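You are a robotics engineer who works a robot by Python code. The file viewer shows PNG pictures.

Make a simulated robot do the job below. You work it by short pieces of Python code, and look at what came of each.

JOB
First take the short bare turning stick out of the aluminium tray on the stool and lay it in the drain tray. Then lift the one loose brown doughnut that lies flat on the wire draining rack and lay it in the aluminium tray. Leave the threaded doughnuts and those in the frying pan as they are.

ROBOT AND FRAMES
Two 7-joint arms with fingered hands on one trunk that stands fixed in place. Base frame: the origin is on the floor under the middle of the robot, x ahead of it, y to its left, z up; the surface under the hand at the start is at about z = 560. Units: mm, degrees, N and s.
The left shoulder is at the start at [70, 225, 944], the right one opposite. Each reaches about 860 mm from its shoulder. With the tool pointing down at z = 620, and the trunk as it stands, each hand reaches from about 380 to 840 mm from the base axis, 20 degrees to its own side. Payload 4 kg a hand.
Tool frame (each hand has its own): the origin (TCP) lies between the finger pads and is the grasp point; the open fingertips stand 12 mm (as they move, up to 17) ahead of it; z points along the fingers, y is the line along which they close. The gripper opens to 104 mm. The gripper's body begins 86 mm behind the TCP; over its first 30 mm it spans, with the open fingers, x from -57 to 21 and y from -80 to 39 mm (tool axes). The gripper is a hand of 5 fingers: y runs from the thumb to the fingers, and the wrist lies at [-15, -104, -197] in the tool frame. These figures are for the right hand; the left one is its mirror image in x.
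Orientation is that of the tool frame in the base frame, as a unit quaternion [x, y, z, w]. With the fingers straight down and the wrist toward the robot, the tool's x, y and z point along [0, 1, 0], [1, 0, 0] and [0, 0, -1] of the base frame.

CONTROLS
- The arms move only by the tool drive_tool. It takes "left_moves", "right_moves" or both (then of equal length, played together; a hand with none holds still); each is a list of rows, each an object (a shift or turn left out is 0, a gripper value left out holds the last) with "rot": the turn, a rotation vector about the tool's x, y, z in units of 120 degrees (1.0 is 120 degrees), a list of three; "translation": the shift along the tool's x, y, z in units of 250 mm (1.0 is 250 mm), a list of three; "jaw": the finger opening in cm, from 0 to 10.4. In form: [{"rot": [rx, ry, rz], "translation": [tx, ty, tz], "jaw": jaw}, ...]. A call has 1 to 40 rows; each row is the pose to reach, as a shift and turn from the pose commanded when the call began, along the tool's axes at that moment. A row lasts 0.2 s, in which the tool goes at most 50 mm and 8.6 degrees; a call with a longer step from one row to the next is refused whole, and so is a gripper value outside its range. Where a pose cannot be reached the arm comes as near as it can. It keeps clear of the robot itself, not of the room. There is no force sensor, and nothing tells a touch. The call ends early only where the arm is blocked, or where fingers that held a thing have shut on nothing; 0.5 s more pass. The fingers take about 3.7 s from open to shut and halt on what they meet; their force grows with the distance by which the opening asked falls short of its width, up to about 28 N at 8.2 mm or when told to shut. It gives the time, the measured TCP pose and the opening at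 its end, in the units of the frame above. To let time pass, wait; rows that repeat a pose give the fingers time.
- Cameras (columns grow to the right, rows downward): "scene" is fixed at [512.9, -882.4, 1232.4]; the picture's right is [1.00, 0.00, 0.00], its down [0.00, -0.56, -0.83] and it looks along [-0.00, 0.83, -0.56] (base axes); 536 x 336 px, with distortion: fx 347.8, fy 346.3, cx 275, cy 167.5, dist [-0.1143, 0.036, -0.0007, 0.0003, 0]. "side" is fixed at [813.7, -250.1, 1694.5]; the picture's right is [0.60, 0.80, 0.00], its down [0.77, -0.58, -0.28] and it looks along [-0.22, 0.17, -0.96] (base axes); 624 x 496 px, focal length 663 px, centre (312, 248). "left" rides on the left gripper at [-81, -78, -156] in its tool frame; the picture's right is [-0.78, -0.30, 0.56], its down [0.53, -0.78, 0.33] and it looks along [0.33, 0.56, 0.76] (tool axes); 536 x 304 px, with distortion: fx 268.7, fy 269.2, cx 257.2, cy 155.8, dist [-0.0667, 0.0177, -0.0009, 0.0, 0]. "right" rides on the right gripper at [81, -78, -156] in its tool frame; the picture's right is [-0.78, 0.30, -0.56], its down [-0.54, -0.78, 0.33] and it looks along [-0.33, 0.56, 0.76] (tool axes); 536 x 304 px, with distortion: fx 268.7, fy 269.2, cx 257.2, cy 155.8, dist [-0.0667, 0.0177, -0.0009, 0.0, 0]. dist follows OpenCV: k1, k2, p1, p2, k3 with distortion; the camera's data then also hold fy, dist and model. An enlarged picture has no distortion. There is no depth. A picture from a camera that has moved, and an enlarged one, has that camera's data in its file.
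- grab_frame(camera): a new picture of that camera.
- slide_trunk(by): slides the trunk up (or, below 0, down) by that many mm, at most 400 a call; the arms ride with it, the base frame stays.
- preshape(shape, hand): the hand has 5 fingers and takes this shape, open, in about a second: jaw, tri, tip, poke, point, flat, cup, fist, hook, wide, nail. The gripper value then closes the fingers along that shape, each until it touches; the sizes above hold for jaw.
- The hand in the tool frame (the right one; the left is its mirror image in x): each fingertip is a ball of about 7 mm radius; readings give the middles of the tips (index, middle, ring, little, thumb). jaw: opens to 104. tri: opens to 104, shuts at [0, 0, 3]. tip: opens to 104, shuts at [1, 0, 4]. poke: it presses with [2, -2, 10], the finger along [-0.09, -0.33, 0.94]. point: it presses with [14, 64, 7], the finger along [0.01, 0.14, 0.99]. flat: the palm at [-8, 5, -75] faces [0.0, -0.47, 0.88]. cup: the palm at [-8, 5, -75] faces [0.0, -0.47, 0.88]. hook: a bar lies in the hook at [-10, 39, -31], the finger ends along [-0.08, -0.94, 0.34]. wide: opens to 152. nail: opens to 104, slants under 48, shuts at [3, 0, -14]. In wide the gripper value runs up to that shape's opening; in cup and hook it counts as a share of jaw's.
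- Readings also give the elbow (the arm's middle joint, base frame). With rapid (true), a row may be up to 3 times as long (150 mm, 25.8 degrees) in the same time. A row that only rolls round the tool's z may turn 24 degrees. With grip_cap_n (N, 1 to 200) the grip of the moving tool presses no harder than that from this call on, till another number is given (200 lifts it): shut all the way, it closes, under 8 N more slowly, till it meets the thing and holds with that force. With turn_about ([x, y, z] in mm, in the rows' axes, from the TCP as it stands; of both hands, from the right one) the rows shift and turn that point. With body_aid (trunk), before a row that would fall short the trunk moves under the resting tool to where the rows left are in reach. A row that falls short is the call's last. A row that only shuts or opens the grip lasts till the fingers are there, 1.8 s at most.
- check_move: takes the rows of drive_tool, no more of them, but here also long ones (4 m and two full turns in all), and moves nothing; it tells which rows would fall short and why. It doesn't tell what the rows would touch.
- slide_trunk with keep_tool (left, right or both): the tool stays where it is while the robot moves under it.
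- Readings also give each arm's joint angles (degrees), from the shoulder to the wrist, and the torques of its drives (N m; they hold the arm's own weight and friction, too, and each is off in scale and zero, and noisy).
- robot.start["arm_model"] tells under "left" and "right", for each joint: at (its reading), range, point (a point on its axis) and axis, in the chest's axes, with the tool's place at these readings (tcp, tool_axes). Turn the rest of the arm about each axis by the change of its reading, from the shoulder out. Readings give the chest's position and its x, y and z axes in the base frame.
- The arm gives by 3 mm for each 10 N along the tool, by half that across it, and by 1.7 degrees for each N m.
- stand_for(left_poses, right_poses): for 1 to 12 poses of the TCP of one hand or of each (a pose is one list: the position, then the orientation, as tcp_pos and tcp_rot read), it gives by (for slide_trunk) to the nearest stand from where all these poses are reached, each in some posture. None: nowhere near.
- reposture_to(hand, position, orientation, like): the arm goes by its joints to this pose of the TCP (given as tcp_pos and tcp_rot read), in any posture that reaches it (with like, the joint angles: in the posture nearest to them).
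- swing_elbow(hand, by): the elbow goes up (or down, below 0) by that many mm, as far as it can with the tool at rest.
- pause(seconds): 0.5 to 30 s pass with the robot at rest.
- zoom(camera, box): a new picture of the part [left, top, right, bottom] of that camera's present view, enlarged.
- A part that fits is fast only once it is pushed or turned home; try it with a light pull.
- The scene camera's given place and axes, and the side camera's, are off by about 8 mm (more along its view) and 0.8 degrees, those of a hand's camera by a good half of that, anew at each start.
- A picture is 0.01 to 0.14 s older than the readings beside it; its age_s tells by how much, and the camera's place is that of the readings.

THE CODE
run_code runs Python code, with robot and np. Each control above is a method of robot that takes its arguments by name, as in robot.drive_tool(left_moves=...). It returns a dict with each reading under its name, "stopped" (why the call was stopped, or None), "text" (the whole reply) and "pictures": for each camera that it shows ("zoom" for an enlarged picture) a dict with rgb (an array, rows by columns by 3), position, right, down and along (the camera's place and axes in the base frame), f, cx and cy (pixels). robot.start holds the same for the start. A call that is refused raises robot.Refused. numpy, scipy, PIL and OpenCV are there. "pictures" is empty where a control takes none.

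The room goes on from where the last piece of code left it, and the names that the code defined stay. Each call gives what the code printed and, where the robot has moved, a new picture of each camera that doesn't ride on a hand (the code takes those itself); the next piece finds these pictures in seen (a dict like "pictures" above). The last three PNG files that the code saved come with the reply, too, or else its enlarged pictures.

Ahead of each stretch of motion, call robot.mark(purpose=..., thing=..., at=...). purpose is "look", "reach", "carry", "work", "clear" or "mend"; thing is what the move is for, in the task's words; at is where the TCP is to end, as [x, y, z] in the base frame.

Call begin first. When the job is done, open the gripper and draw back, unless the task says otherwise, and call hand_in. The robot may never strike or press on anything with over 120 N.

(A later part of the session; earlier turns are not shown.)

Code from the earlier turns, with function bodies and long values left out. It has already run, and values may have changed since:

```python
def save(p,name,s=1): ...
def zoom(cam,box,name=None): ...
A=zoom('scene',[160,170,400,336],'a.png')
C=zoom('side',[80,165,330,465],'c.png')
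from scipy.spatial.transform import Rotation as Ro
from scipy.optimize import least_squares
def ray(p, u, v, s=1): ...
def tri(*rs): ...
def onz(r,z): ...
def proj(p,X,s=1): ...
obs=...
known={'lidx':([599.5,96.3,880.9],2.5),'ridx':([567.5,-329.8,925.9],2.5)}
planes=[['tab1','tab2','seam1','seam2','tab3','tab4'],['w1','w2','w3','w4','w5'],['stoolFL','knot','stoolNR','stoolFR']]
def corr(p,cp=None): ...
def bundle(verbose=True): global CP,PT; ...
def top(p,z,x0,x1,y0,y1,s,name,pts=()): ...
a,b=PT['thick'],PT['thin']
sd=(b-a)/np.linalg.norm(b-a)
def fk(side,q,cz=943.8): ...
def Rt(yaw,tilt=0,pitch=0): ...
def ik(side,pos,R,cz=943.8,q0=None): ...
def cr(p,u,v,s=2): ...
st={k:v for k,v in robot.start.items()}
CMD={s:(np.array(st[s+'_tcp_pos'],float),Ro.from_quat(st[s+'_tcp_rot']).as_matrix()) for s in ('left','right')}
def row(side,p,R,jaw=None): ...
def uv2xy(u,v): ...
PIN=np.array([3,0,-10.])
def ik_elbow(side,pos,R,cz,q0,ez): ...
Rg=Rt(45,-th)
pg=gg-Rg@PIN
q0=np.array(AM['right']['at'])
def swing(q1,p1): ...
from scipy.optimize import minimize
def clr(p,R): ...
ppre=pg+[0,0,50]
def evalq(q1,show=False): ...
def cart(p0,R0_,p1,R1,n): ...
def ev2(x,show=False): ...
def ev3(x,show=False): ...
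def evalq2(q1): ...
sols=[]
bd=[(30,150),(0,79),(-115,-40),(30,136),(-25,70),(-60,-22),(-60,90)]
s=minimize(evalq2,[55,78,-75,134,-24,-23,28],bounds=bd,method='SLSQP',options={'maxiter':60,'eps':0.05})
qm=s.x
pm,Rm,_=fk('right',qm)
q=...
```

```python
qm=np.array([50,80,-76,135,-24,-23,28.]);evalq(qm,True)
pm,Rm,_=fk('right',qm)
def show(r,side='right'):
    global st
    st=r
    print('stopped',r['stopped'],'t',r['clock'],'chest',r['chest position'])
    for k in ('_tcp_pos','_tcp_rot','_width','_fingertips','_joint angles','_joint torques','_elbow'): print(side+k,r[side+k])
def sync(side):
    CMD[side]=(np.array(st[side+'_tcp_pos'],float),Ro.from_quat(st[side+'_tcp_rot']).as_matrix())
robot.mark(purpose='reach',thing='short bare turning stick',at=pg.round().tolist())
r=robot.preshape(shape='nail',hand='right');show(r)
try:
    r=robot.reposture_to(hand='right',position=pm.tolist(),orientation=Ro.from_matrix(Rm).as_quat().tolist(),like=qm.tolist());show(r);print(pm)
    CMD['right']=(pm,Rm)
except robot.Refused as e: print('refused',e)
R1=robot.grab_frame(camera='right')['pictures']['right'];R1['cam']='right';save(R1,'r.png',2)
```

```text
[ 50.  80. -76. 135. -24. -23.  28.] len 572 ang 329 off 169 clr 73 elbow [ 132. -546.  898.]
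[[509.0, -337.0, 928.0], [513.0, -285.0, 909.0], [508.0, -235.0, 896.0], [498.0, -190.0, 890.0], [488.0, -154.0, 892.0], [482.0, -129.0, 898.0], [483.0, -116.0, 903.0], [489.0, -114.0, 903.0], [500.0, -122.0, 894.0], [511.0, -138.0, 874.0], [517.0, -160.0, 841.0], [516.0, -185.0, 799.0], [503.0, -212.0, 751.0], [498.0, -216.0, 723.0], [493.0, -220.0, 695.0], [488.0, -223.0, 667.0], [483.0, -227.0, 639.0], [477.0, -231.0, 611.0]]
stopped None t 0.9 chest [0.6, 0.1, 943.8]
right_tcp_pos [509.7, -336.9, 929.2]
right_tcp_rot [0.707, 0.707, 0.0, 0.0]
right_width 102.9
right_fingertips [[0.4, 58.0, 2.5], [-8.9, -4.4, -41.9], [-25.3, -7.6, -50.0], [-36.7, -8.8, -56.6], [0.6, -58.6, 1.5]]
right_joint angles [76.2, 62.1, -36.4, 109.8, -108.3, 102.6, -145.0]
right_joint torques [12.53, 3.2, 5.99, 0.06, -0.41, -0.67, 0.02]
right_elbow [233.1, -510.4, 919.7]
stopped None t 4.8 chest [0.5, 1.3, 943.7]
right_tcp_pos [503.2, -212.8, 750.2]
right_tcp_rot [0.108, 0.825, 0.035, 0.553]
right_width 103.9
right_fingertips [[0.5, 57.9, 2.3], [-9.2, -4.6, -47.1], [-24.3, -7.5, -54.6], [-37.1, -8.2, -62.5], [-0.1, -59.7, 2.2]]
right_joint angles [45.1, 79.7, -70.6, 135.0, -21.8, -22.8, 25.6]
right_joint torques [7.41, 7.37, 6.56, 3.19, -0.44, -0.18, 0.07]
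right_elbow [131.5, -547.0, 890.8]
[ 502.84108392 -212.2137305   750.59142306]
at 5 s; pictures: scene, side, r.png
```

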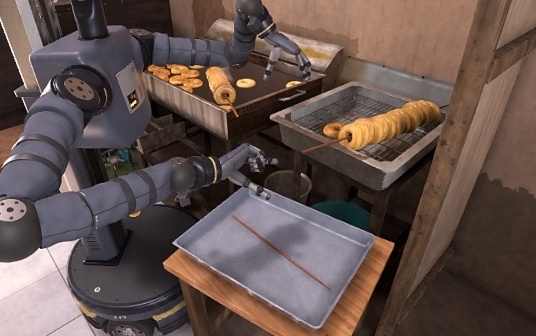

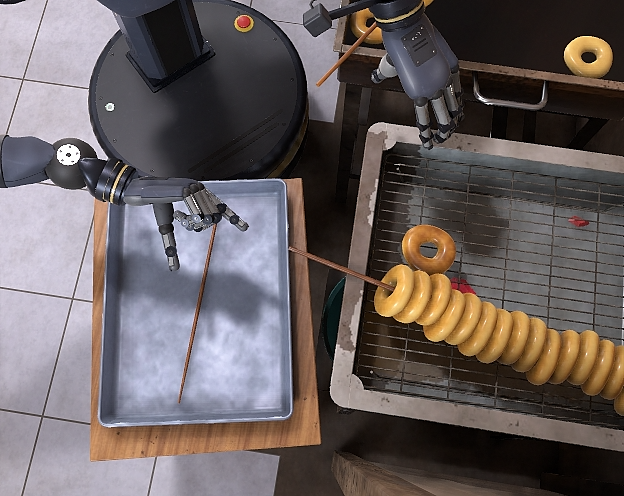

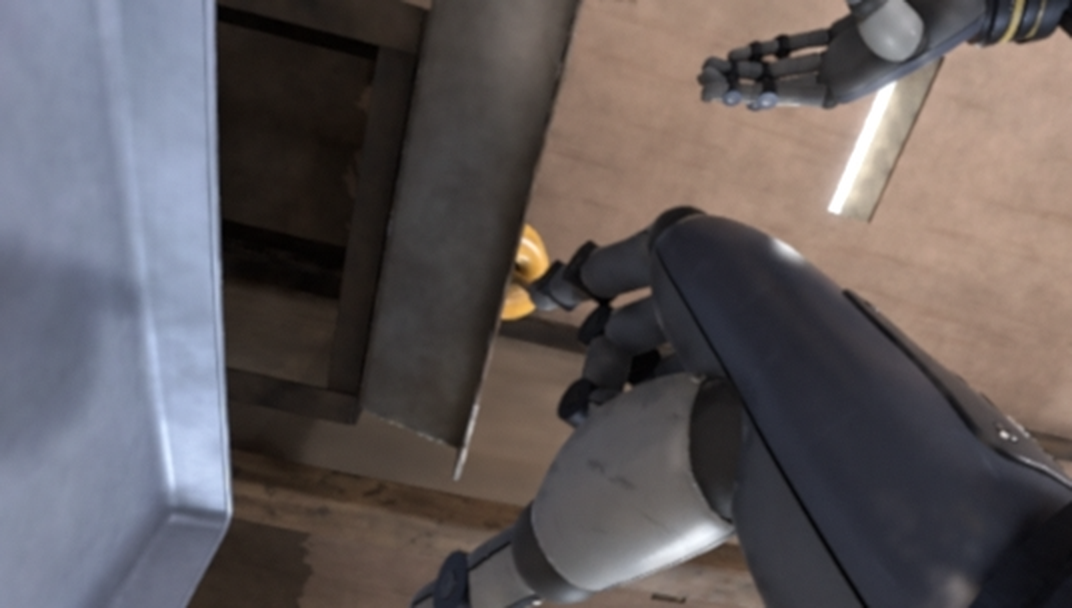

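```python
def zm(cam,box,name=None,s=2):
    p=robot.zoom(camera=cam,box=[int(round(v)) for v in box])['pictures']['zoom'];p['cam']=cam
    if name: save(p,name,s)
    return p
K1=zm('side',[155,195,259,278],'k1.png')
K2=zm('right',[235,110,325,170],'k2.png')
for phi,t,th,pi in ((17,115,20,0),(17,115,20,-10),(17,115,15,-15),(17,100,15,0),(20,100,15,0),(20,110,20,0),(20,125,25,0)):
    e0=uv2xy(464,-328);g=np.r_[e0+t*np.array([np.cos(np.radians(phi)),np.sin(np.radians(phi))]),732]
    R=Rt(phi+90,-th,pi);p=g-R@PIN;Rg_=Rt(45,-th);pg_=a+sd*t-Rg_@PIN
    w=p+R@np.array([-15,-104,-197])
    print(phi,t,th,pi,p.round(),w.round(),np.linalg.norm(w-[70.5,-224.8,944]).round())
    r=robot.check_move(right_moves=[row('right',pg_,Rg_),row('right',pg_+[0,0,260],Rg_),row('right',p+[0,0,70],R),row('right',p,R)],left_moves=[row('left',[520,230,960],CMD['left'][1])]*4)
    print(r['text'].split('\n')[0])
```

```text
17 115 20 0 [676. 132. 724.] [655.  17. 914.] 633.0
every row is in reach
17 115 20 -10 [676. 133. 724.] [664. -12. 893.] 633.0
every row is in reach
17 115 15 -15 [675. 134. 723.] [684. -21. 884.] 649.0
right hand would fall short: row 3, 4 (row 3: the arm is stretched; short by 6.0 mm and 1.0 degrees; no clear posture reaches the last pose from here; it does with the tool turned by [8.0, -28.0, -8.0] degrees about the base axes; with body_aid the robot looks for a place from which the rows are in reach)
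17 100 15 0 [661. 127. 723.] [656.  17. 917.] 634.0
every row is in reach
20 100 15 0 [659. 132. 723.] [660.  22. 917.] 640.0
every row is in reach
20 110 20 0 [669. 136. 724.] [655.  20. 914.] 634.0
every row is in reach
20 125 25 0 [684. 141. 724.] [654.  20. 909.] 634.0
every row is in reach
at 5 s; pictures: scene, side, k1.png, k2.png
```

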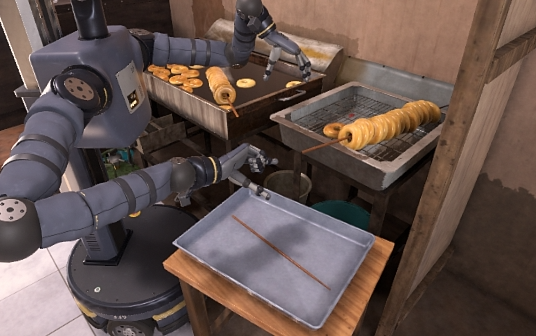

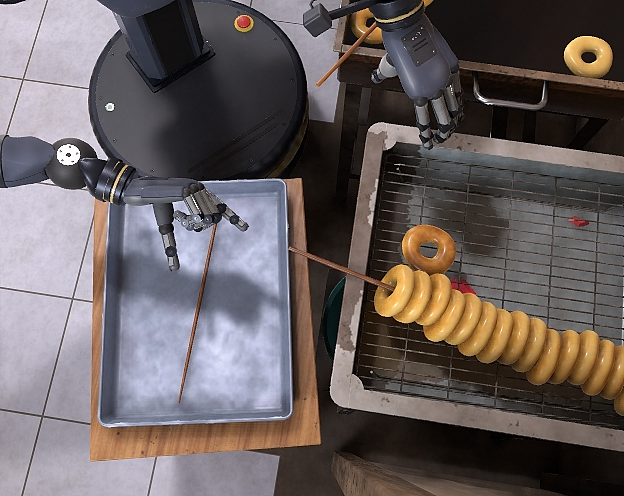

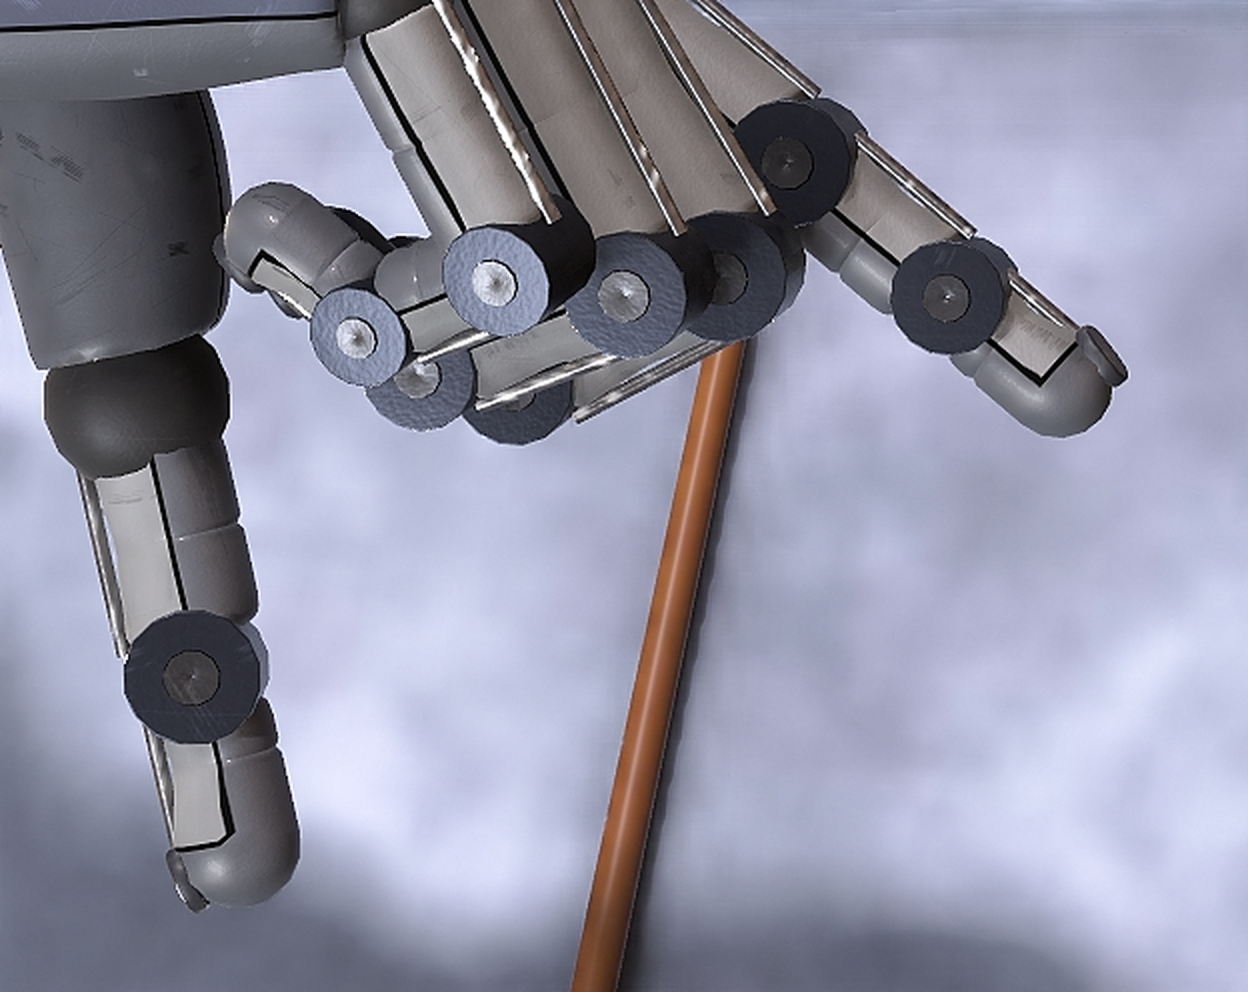

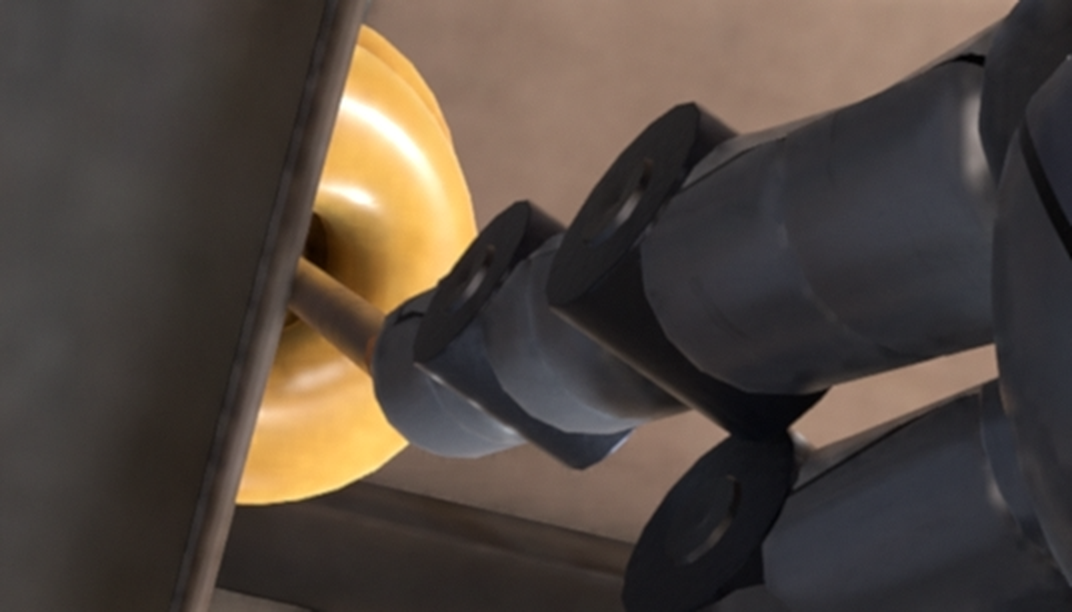

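```python
def ease(n):
    s=np.linspace(0,1,n+1)[1:];return 0.5*s+0.5*(3*s*s-2*s**3)
def seg(p0,R0_,p1,R1_,n):
    rv=Ro.from_matrix(R1_@R0_.T).as_rotvec();p0=np.array(p0,float);p1=np.array(p1,float)
    return [(p0+(p1-p0)*s,Ro.from_rotvec(rv*s).as_matrix()@R0_) for s in ease(n)]
def drive(right=None,left=None,jaw=None,check=False,**kw):
    arg={}
    if right is not None:
        js=jaw if isinstance(jaw,(list,np.ndarray)) else [jaw]*len(right)
        arg['right_moves']=[row('right',p,R,j) for (p,R),j in zip(right,js)]
    if left is not None: arg['left_moves']=[row('left',p,R) for p,R in left]
    if check:
        r=robot.check_move(**arg);print(r['text'].split('\n')[0]);return r
    r=robot.drive_tool(**arg,**kw)
    if right is not None: CMD['right']=right[-1]
    if left is not None: CMD['left']=left[-1]
    show(r)
    if right is not None: print('cmd',right[-1][0].round(1),'rot err',Ro.from_matrix(right[-1][1].T@Ro.from_quat(r['right_tcp_rot']).as_matrix()).as_rotvec(degrees=True).round(1))
    if r['stopped'] or 'short' in r['text']: print(r['text'])
    return r
T,TH=112,18
Rg=Rt(45,-TH);gg=a+sd*T;pg=gg-Rg@PIN
rp=seg(*CMD['right'],pg+[0,0,32],Rg,15);lp=seg(*CMD['left'],[520,235,965],CMD['left'][1],15)
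c=drive(rp,lp,18,check=True)
if 'every row' in c['text']:
    r=drive(rp,lp,18);show(r,'left')
    R2=robot.grab_frame(camera='right')['pictures']['right'];R2['cam']='right';save(R2,'r.png',2)
    K3=zm('scene',[225,185,315,245],'k3.png')
    K4=zm('right',[170,140,320,230],'k4.png')
```

```text
every row is in reach
stopped None t 8.2 chest [0.5, 1.3, 944.0]
right_tcp_pos [475.6, -228.3, 593.1]
right_tcp_rot [0.378, 0.912, -0.059, 0.146]
right_width 17.4
right_fingertips [[3.0, 16.1, -14.0], [-9.2, -4.6, -47.1], [-24.3, -7.5, -54.6], [-35.8, -8.2, -62.3], [2.2, -15.8, -15.7]]
right_joint angles [55.5, 65.8, -82.4, 123.2, 33.2, -47.8, 23.4]
right_joint torques [10.17, 6.05, 6.62, 2.96, -0.52, 0.52, 0.08]
right_elbow [199.5, -521.8, 858.4]
cmd [ 475.1 -228.6  593. ] rot err [-0.2 -0.1  0. ]
stopped None t 8.2 chest [0.5, 1.3, 944.0]
left_tcp_pos [520.5, 234.9, 964.1]
left_tcp_rot [0.707, 0.707, 0.0, -0.001]
left_width 103.8
left_fingertips [[-6.3, 57.4, 3.0], [10.4, 59.1, 4.5], [27.6, 59.9, 0.6], [42.2, 56.9, -18.8], [-0.5, -59.3, 2.1]]
left_joint angles [98.1, 51.0, -58.6, 107.8, 75.3, -102.8, 50.1]
left_joint torques [12.65, -2.83, 5.98, -3.12, -0.79, 0.48, -0.1]
left_elbow [286.9, 470.7, 987.3]
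at 8 s; pictures: scene, side, r.png, k3.png, k4.png
```

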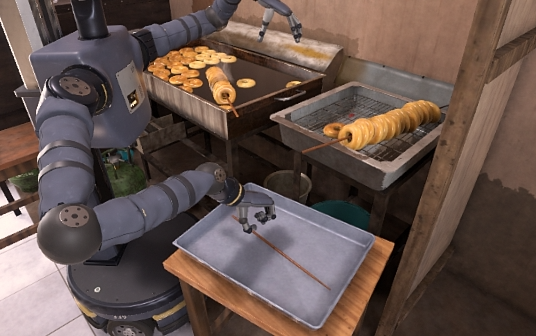

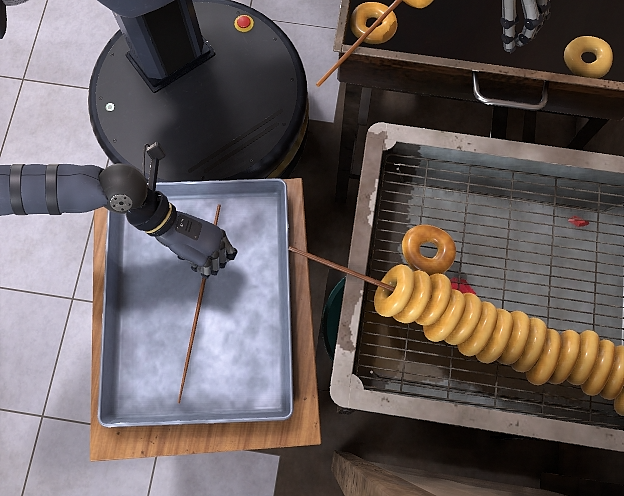

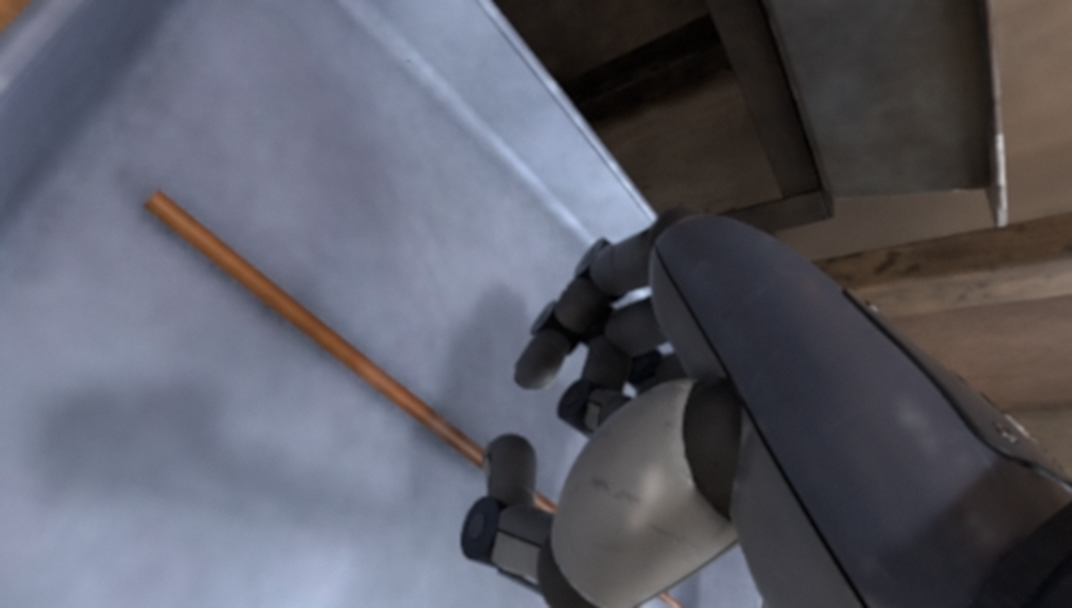

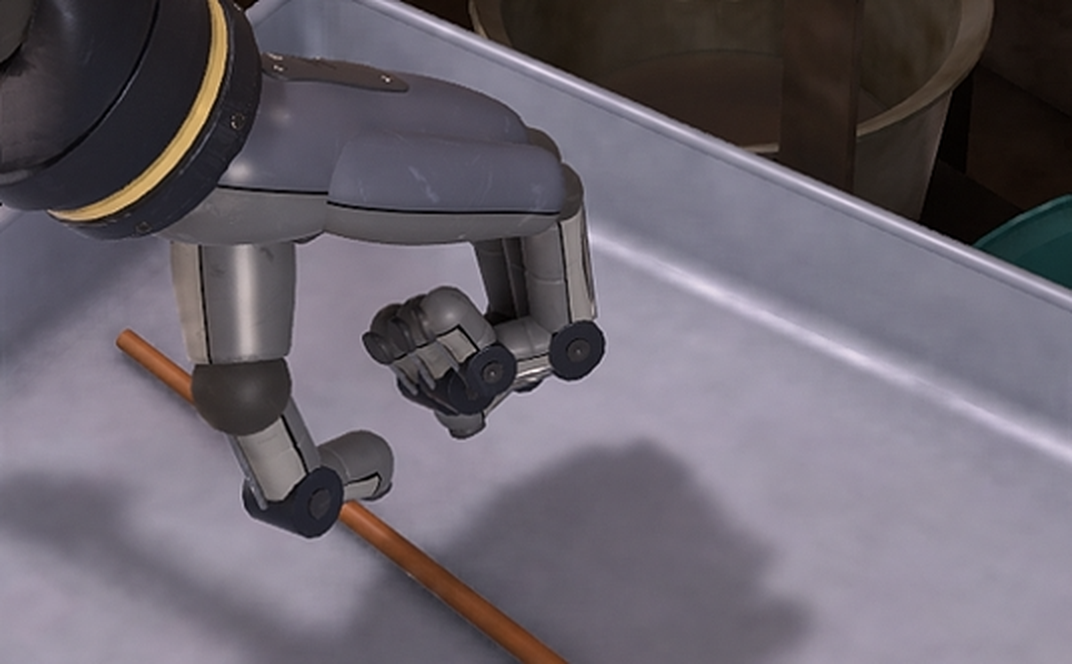

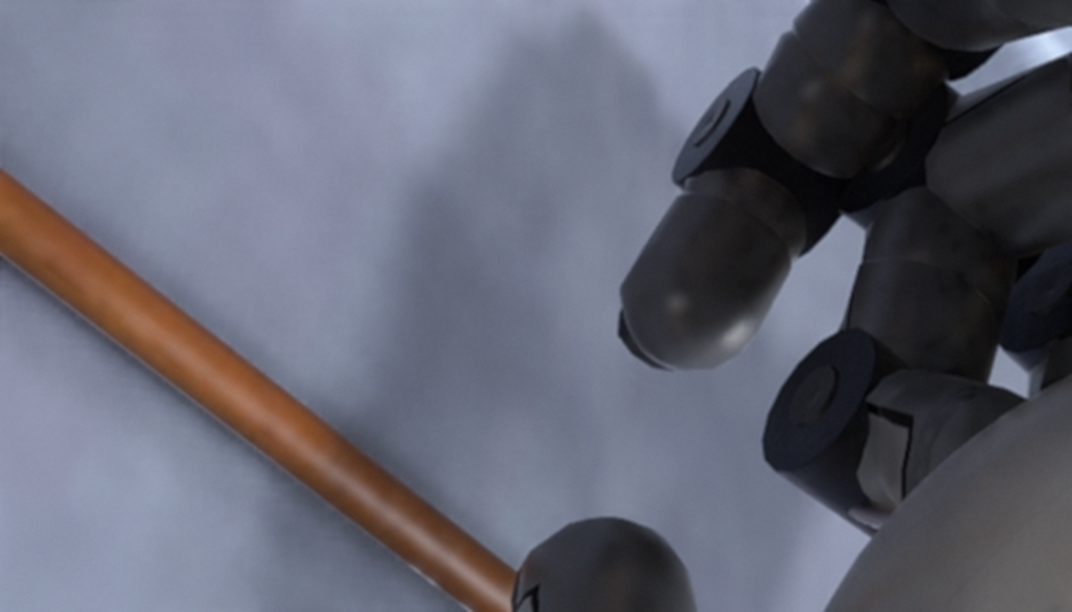

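```python
def tips(r=None,side='right'):
    r=r or st
    return np.array(r[side+'_tcp_pos'])+Ro.from_quat(r[side+'_tcp_rot']).apply(np.array(r[side+'_fingertips']))
tp=tips();print(tp.round(1))
prev={'right_tcp_pos':[503.2,-212.8,750.2],'right_tcp_rot':[0.108,0.825,0.035,0.553],'right_fingertips':[[0.5,57.9,2.3],[0.2,-59.3,1.9]]}
tq=tips(prev)
obs['thick']=[(A,352,177),(C,671,131),(R2,152,200),(K3,122,337)]
obs['i2']=[(K4,690,300),(R2,536,368)];known['i2']=(tp[0],0.8)
obs['t2']=[(R2,511,457),(K3,361,463)];known['t2']=(tp[4],0.8)
obs['i1']=[(K1,1060,385),(K2,450,378)];known['i1']=(tq[0],1.2)
obs['t1']=[(K1,243,850)];known['t1']=(tq[1],1.2)
_tri=tri
def bundle(verbose=()):
    global CP,PT
    names=list(obs)
    X0=np.array([known[n][0] if n in known else tri(*[ray(p,u,v,2) for p,u,v in obs[n]])[0] for n in names])
    sig=np.array([[5,5,8,.5,.5,.5]]*2+[[3,3,4,.3,.3,.3]]*2)
    def res(x):
        cp=x[:24].reshape(4,6);X=dict(zip(names,x[24:].reshape(-1,3)))
        r=list((cp/sig).ravel());cache={}
        for n in names:
            for p,u,v in obs[n]:
                if id(p) not in cache: cache[id(p)]=corr(p,cp)
                r+=list((proj(cache[id(p)],X[n],2)-[u,v])/(3 if n in known else 2))
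            if n in known: r+=list((X[n]-known[n][0])/known[n][1])
        for pl in planes:
            z=np.array([X[n][2] for n in pl]);r+=list((z-z.mean())/1.0)
        return np.array(r)
    s=least_squares(res,np.r_[np.zeros(24),X0.ravel()],loss='soft_l1',f_scale=2,x_scale='jac')
    CP=s.x[:24].reshape(4,6);PT=dict(zip(names,s.x[24:].reshape(-1,3)))
    print(CP.round(2),s.cost)
    for n in verbose: print(n,PT[n].round(1),[(proj(corr(p),PT[n],2)-[u,v]).round(0).tolist() for p,u,v in obs[n]],(PT[n]-known[n][0]).round(1) if n in known else '')
bundle(['thick','thin','stoolFL','stoolNR','i1','t1','i2','t2','ridx','lidx','hole','w1','w3','w5','tab1','tab2','tab4','longend'])
print(Ro.from_quat(st['right_tcp_rot']).inv().apply(R2['position']-np.array(st['right_tcp_pos'])),Ro.from_quat(st['right_tcp_rot']).inv().apply(corr(R2)['position']-np.array(st['right_tcp_pos'])))
# stick line from two planes
def plane(p,a_,b_):
    o,d1=cr(p,*a_);_,d2=cr(p,*b_);nn=np.cross(d1,d2);nn/=np.linalg.norm(nn);return nn,nn@o
n1,c1=plane(K4,(0,213),(500,595));n2,c2=plane(K3,(122,337),(545,663))
mid=(tp[0]+tp[4])/2
X=np.linalg.solve(np.array([n1,n2,sd]),[c1,c2,sd@mid]);print('stick under tips',X.round(1),'tips mid',mid.round(1),np.cross(n1,n2)/np.linalg.norm(np.cross(n1,n2)))
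print('thumb joint discs',tri(cr(K3,320,502),cr(R2,478,528)))
K5=zm('right',[200,200,300,295],'k5.png')
```

```text
[[ 481.9 -211.8  605.5]
 [ 468.1 -227.5  640.7]
 [ 474.5 -238.   652.5]
 [ 480.  -244.6  663.4]
 [ 459.5 -234.6  607.3]]
[[-2.   -0.8  -6.34  0.02  0.27 -0.35]
 [-3.23 -1.32 -1.73 -0.33  0.   -0.66]
 [ 4.97  3.57 -0.49 -0.25  0.66  0.05]
 [ 3.71 -2.1   8.8   0.07  0.13 -0.11]] 20.513069784113966
thick [ 390.8 -147.4  567.3] [[-1.0, -1.0], [0.0, -1.0], [1.0, -1.0], [-0.0, 1.0]] 
thin [ 640.7 -397.4  567.3] [[-0.0, -0.0], [-1.0, 0.0], [-1.0, -1.0]] 
stoolFL [ 832.4 -245.3  559.4] [[-0.0, -1.0], [-1.0, -0.0], [-0.0, 0.0], [-0.0, -1.0]] 
stoolNR [ 235. -317.  560.] [[-0.0, 1.0], [0.0, -0.0]] 
i1 [ 513.7 -156.5  760.3] [[-1.0, 0.0], [-0.0, -1.0]] [ 0.4 -0.   1.2]
t1 [ 496.7 -270.8  738.7] [[0.0, -0.0]] [ 0.1 -0.2 -0. ]
i2 [ 481.9 -211.6  605.5] [[0.0, -0.0], [-0.0, 1.0]] [0.  0.3 0. ]
t2 [ 459.3 -234.3  607.2] [[-0.0, 2.0], [1.0, -1.0]] [-0.2  0.3 -0.1]
ridx [ 566.9 -331.9  925. ] [[1.0, -1.0], [1.0, -0.0]] [-0.6 -2.1 -0.9]
lidx [601.2  97.1 881.9] [[-1.0, -2.0], [-0.0, 3.0], [-1.0, -1.0]] [1.7 0.8 1. ]
hole [701.1  49.5 739.6] [[-0.0, 0.0], [-1.0, 0.0]] 
w1 [583.2 145.7 724.2] [[-1.0, 2.0], [-1.0, 2.0]] 
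w3 [678.6 242.9 723.6] [[0.0, -0.0], [1.0, 0.0], [0.0, -1.0]] 
w5 [774.  338.5 723.8] [[-0.0, -1.0], [1.0, 0.0]] 
tab1 [538.8 112.3 761.7] [[-0.0, -0.0], [-0.0, -0.0]] 
tab2 [538.3  85.5 761.9] [[1.0, -1.0], [0.0, -1.0], [-1.0, 1.0]] 
tab4 [ 779.2 -155.8  761.6] [[-1.0, -2.0], [2.0, -0.0]] 
longend [ 580.6 -120.6  765.7] [[0.0, -1.0], [0.0, 0.0], [0.0, 1.0], [0.0, 0.0]] 
[  83.10467099  -77.37510418 -155.48185397] [  78.40220352  -69.76543292 -151.54135337]
stick under tips [ 468.7 -225.2  567.2] tips mid [ 470.7 -223.2  606.4] [ 0.72303869 -0.68961901 -0.04050527]
thumb joint discs (array([ 447.5, -247.9,  604.4]), [3.4, 3.4])
at 8 s; pictures: k5.png
```

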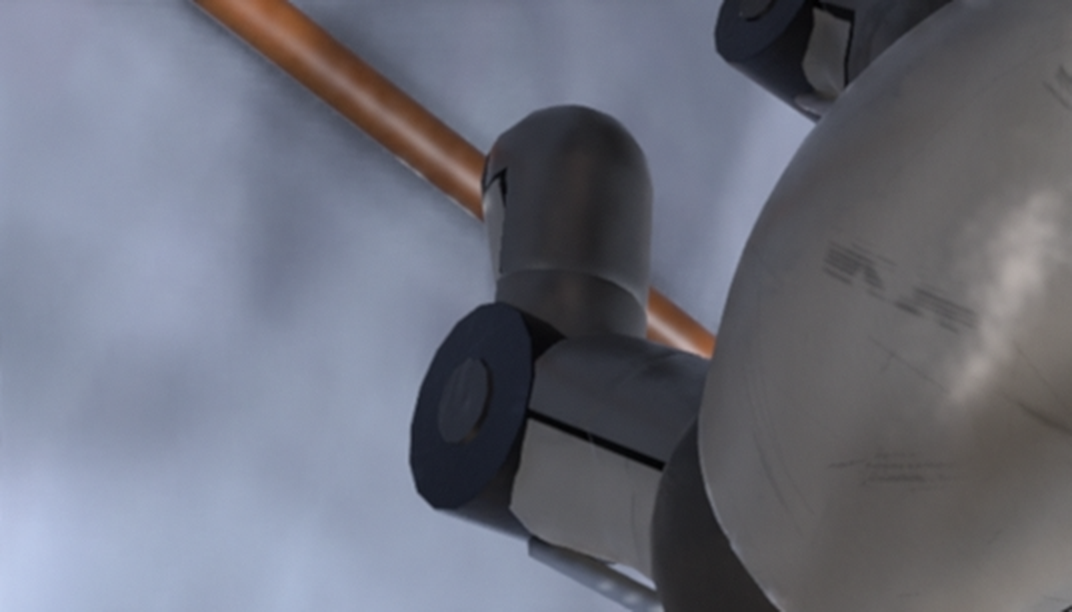

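```python
def sph(r,c,Rr):
    o,d=r;bq=(c-o)@d;h=np.sqrt(max(0,Rr**2-np.linalg.norm(np.cross(c-o,d))**2));return (o+d*(bq-h)).round(1),(o+d*(bq+h)).round(1)
print(sph(cr(K3,320,502),tp[4],24),sph(cr(K5,466,400),tp[4],24))
p1=CMD['right'][0]+np.array([-2,-2,-34.3])
r=drive(seg(*CMD['right'],p1,Rg,6))
print(tips().round(1))
K6=zm('scene',[228,205,288,245],'k6.png')
K7=zm('right',[190,160,330,280],'k7.png')
```

```text
(array([ 450.9, -255.6,  615.2]), array([ 448.2, -227.3,  587.4])) (array([ 438.2, -245.3,  610.1]), array([ 453.6, -253.7,  594.1]))
stopped None t 9.7 chest [0.5, 1.4, 944.0]
right_tcp_pos [474.2, -230.5, 559.9]
right_tcp_rot [0.379, 0.912, -0.06, 0.147]
right_width 17.6
right_fingertips [[3.0, 16.1, -14.0], [-9.2, -4.6, -47.1], [-24.3, -7.5, -54.6], [-35.8, -8.2, -62.3], [2.2, -15.8, -15.7]]
right_joint angles [51.0, 64.3, -83.0, 119.7, 27.5, -44.4, 25.4]
right_joint torques [9.25, 5.66, 5.94, 3.25, -0.24, 0.39, 0.09]
right_elbow [195.1, -510.8, 845.3]
cmd [ 473.1 -230.6  558.7] rot err [-0.1 -0.3  0.1]
[[ 480.5 -214.   572.3]
 [ 466.6 -229.5  607.5]
 [ 473.  -240.1  619.4]
 [ 478.5 -246.6  630.3]
 [ 458.  -236.7  574.1]]
at 10 s; pictures: scene, side, k6.png, k7.png
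```

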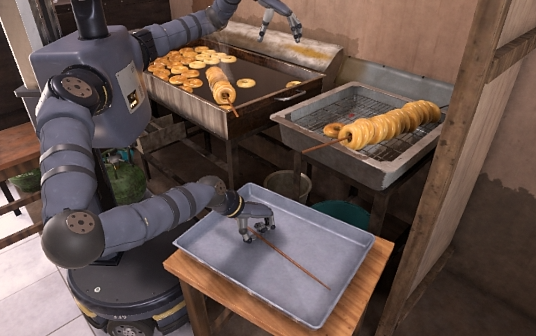

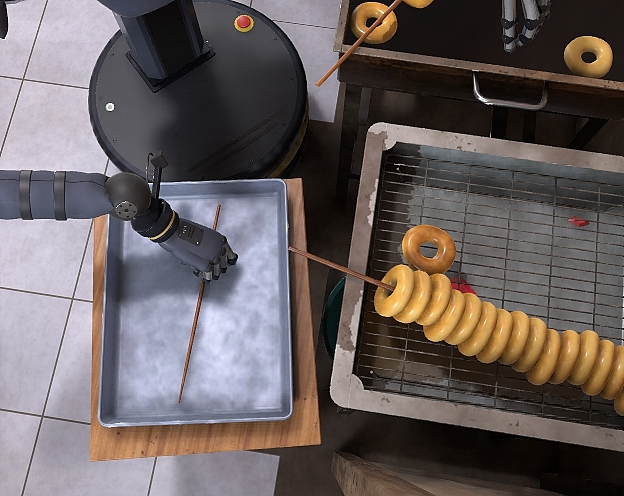

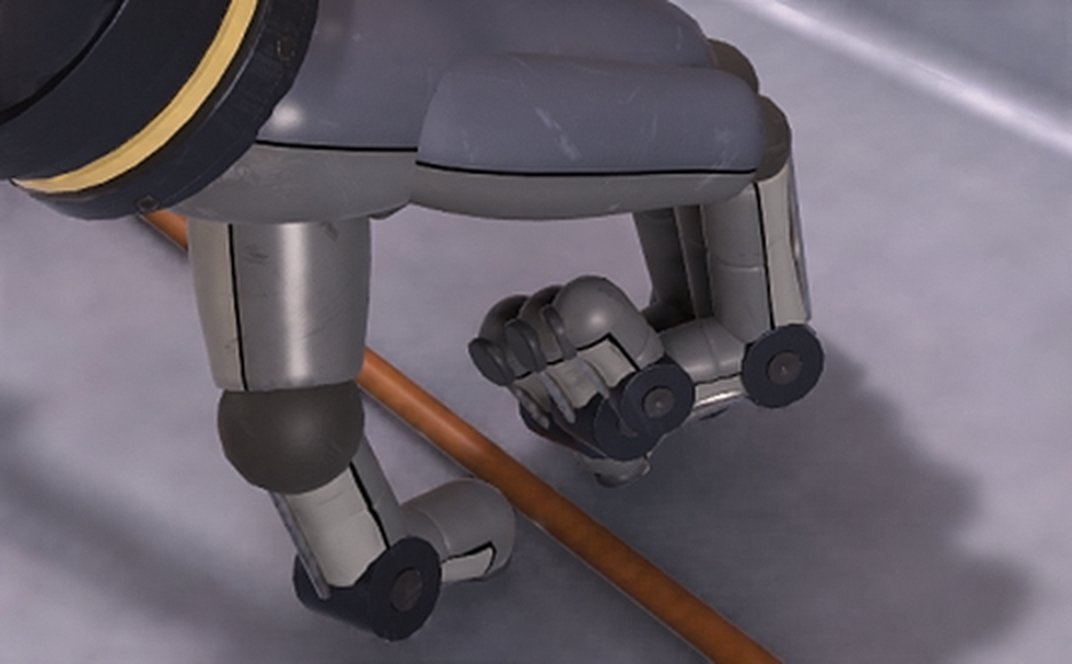

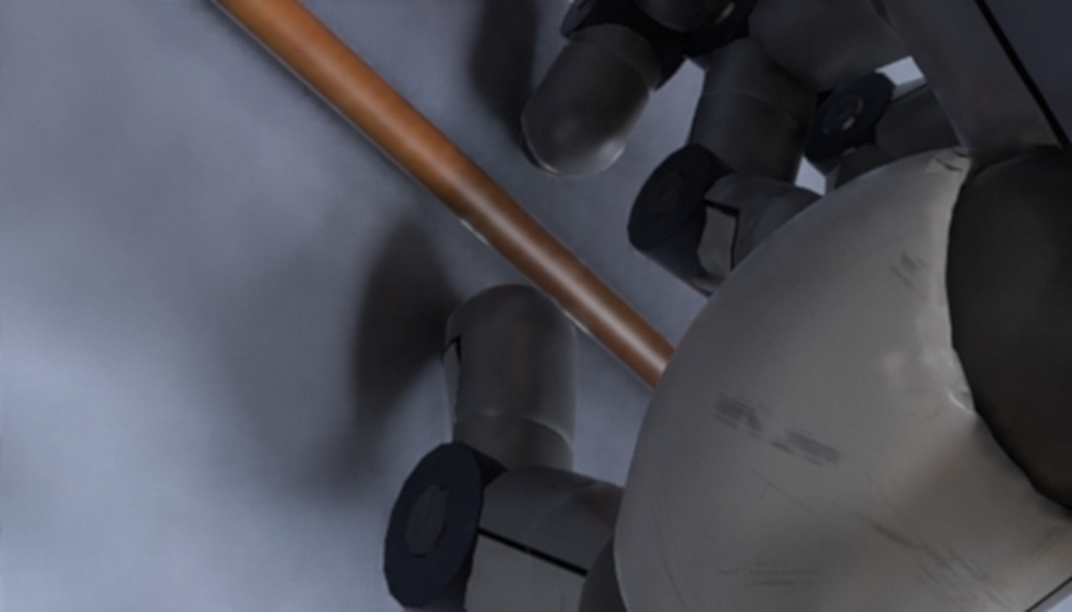

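```python
r=drive([CMD['right']],jaw=0,grip_cap_n=5)
print(tips().round(1))
K6=zm('scene',[228,205,288,245],'k6.png')
K7=zm('right',[190,160,330,280],'k7.png')
```

```text
stopped None t 11.4 chest [0.3, 1.5, 944.0]
right_tcp_pos [473.8, -230.7, 560.4]
right_tcp_rot [0.379, 0.912, -0.061, 0.147]
right_width 3.5
right_fingertips [[3.8, 6.2, -14.1], [-9.0, -3.8, -51.6], [-25.2, -7.3, -59.8], [-35.6, -6.9, -66.5], [2.9, -11.1, -15.5]]
right_joint angles [51.1, 64.4, -83.0, 119.8, 27.6, -44.5, 25.3]
right_joint torques [9.11, 6.49, 5.16, 3.17, -0.14, 0.22, 0.06]
right_elbow [195.2, -512.0, 843.1]
cmd [ 473.1 -230.6  558.7] rot err [ 0.  -0.3  0.1]
[[ 472.5 -220.6  572.6]
 [ 465.7 -228.   612.2]
 [ 472.2 -239.5  625.1]
 [ 478.  -244.7  634.7]
 [ 460.6 -233.1  574.2]]
at 11 s; pictures: scene, side, k6.png, k7.png
```

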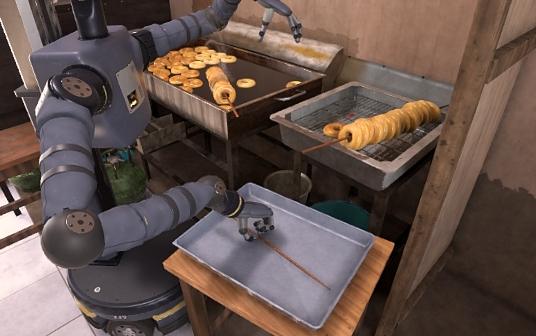

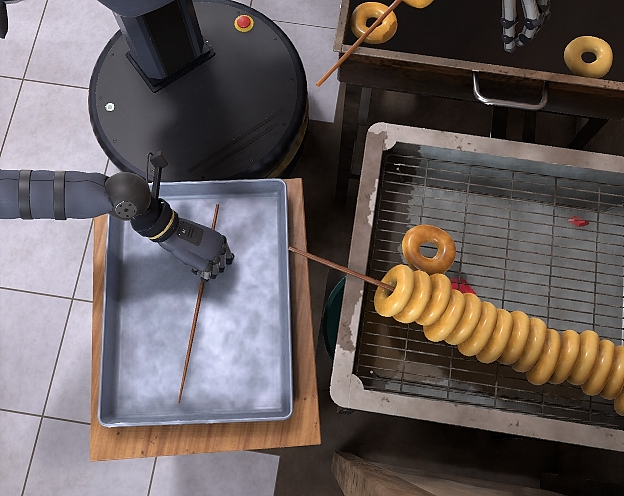

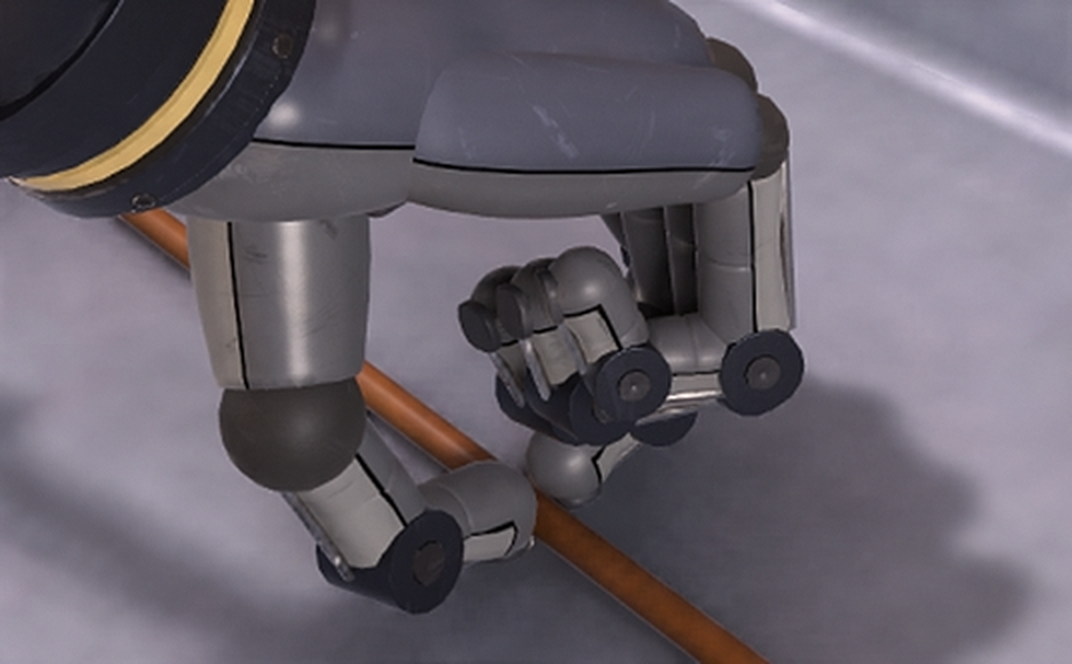

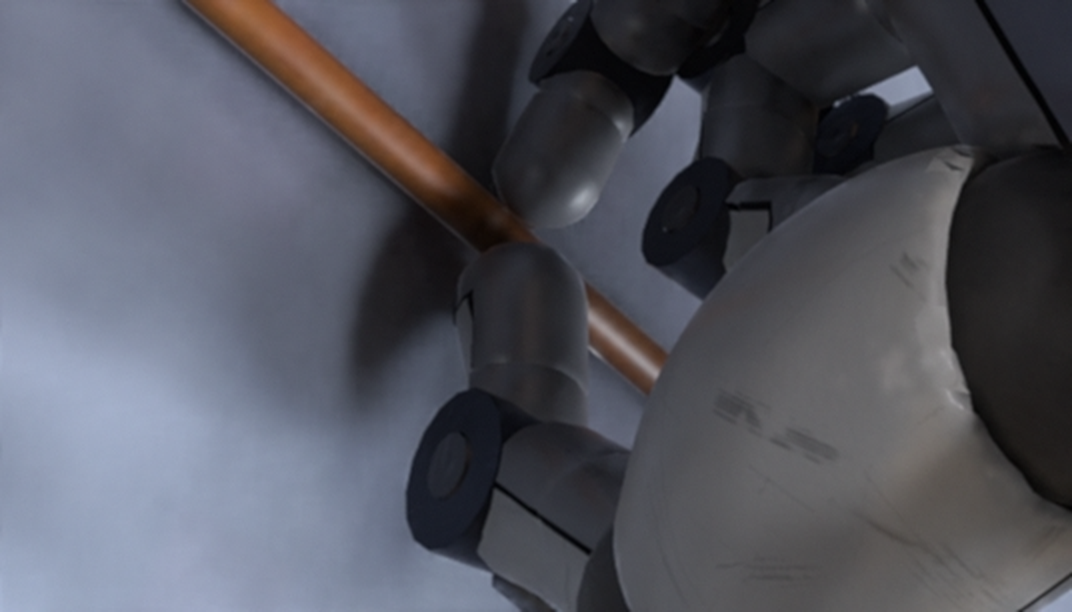

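```python
robot.mark(purpose='carry',thing='short bare turning stick',at=[673,131,722])
p0=CMD['right'][0]
r=drive([(p0+[0,0,z],Rg) for z in (3,8,15,23,31)])
K6=zm('scene',[215,180,345,300],'k6.png')
K7=zm('right',[190,160,330,280],'k7.png')
```

```text
stopped None t 12.9 chest [0.5, 1.4, 944.0]
right_tcp_pos [473.9, -229.9, 590.1]
right_tcp_rot [0.379, 0.912, -0.061, 0.147]
right_width 0.0
right_fingertips [[5.0, 3.5, -13.6], [-8.9, -3.1, -55.0], [-24.3, -4.3, -62.4], [-36.2, -5.7, -68.2], [0.9, -8.2, -16.4]]
right_joint angles [54.1, 66.2, -81.6, 123.3, 32.4, -47.5, 23.3]
right_joint torques [10.45, 5.37, 6.47, 2.95, -0.39, 0.43, 0.04]
right_elbow [193.3, -519.2, 855.7]
cmd [ 473.1 -230.6  589.7] rot err [ 0.  -0.3  0.1]
at 13 s; pictures: scene, side, k6.png, k7.png
```

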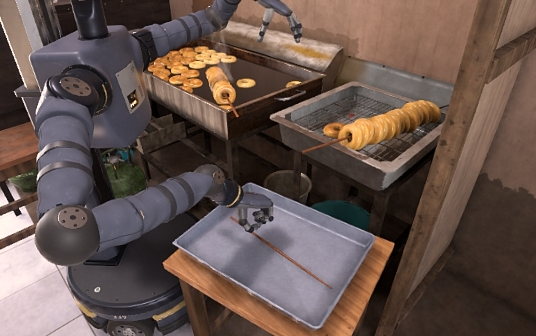

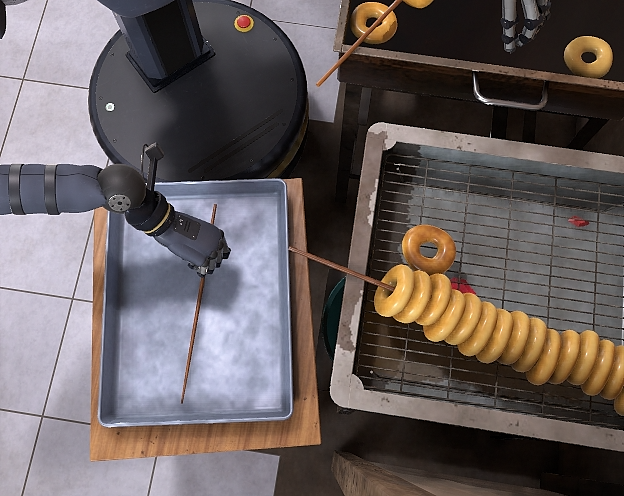

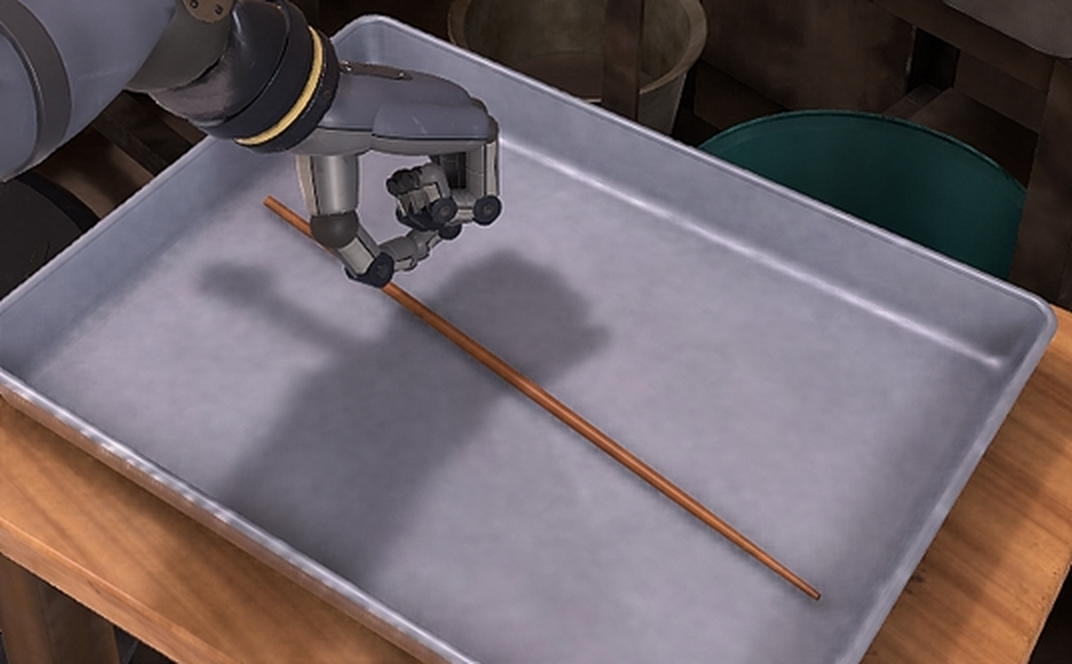

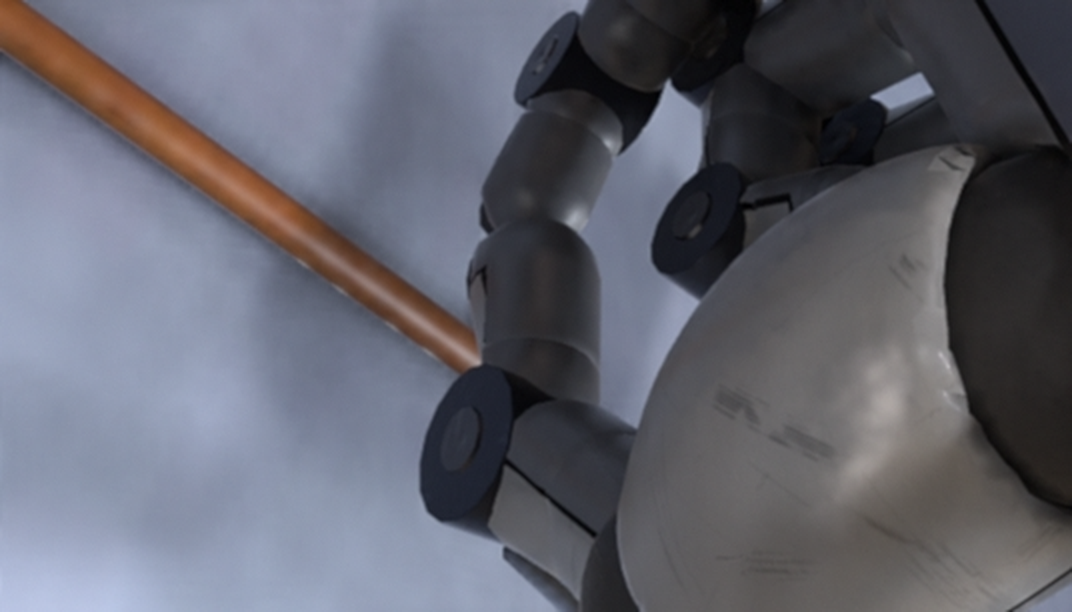

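```python
K8=zm('side',[100,190,300,420],'k8.png')
R3=robot.grab_frame(camera='right')['pictures']['right'];R3['cam']='right';save(R3,'r.png',2)
print(onz(cr(K6,267,200),567.3),onz(cr(K6,819,598),567.3))
print(onz(cr(K7,0,18),567.3),onz(cr(K7,470,348),567.3))
```

```text
[ 386.3 -152.2  567.3] [ 644.4 -394.6  567.3]
[ 422.4 -189.2  567.3] [ 489.6 -250.4  567.3]
at 13 s; pictures: k8.png, r.png
```

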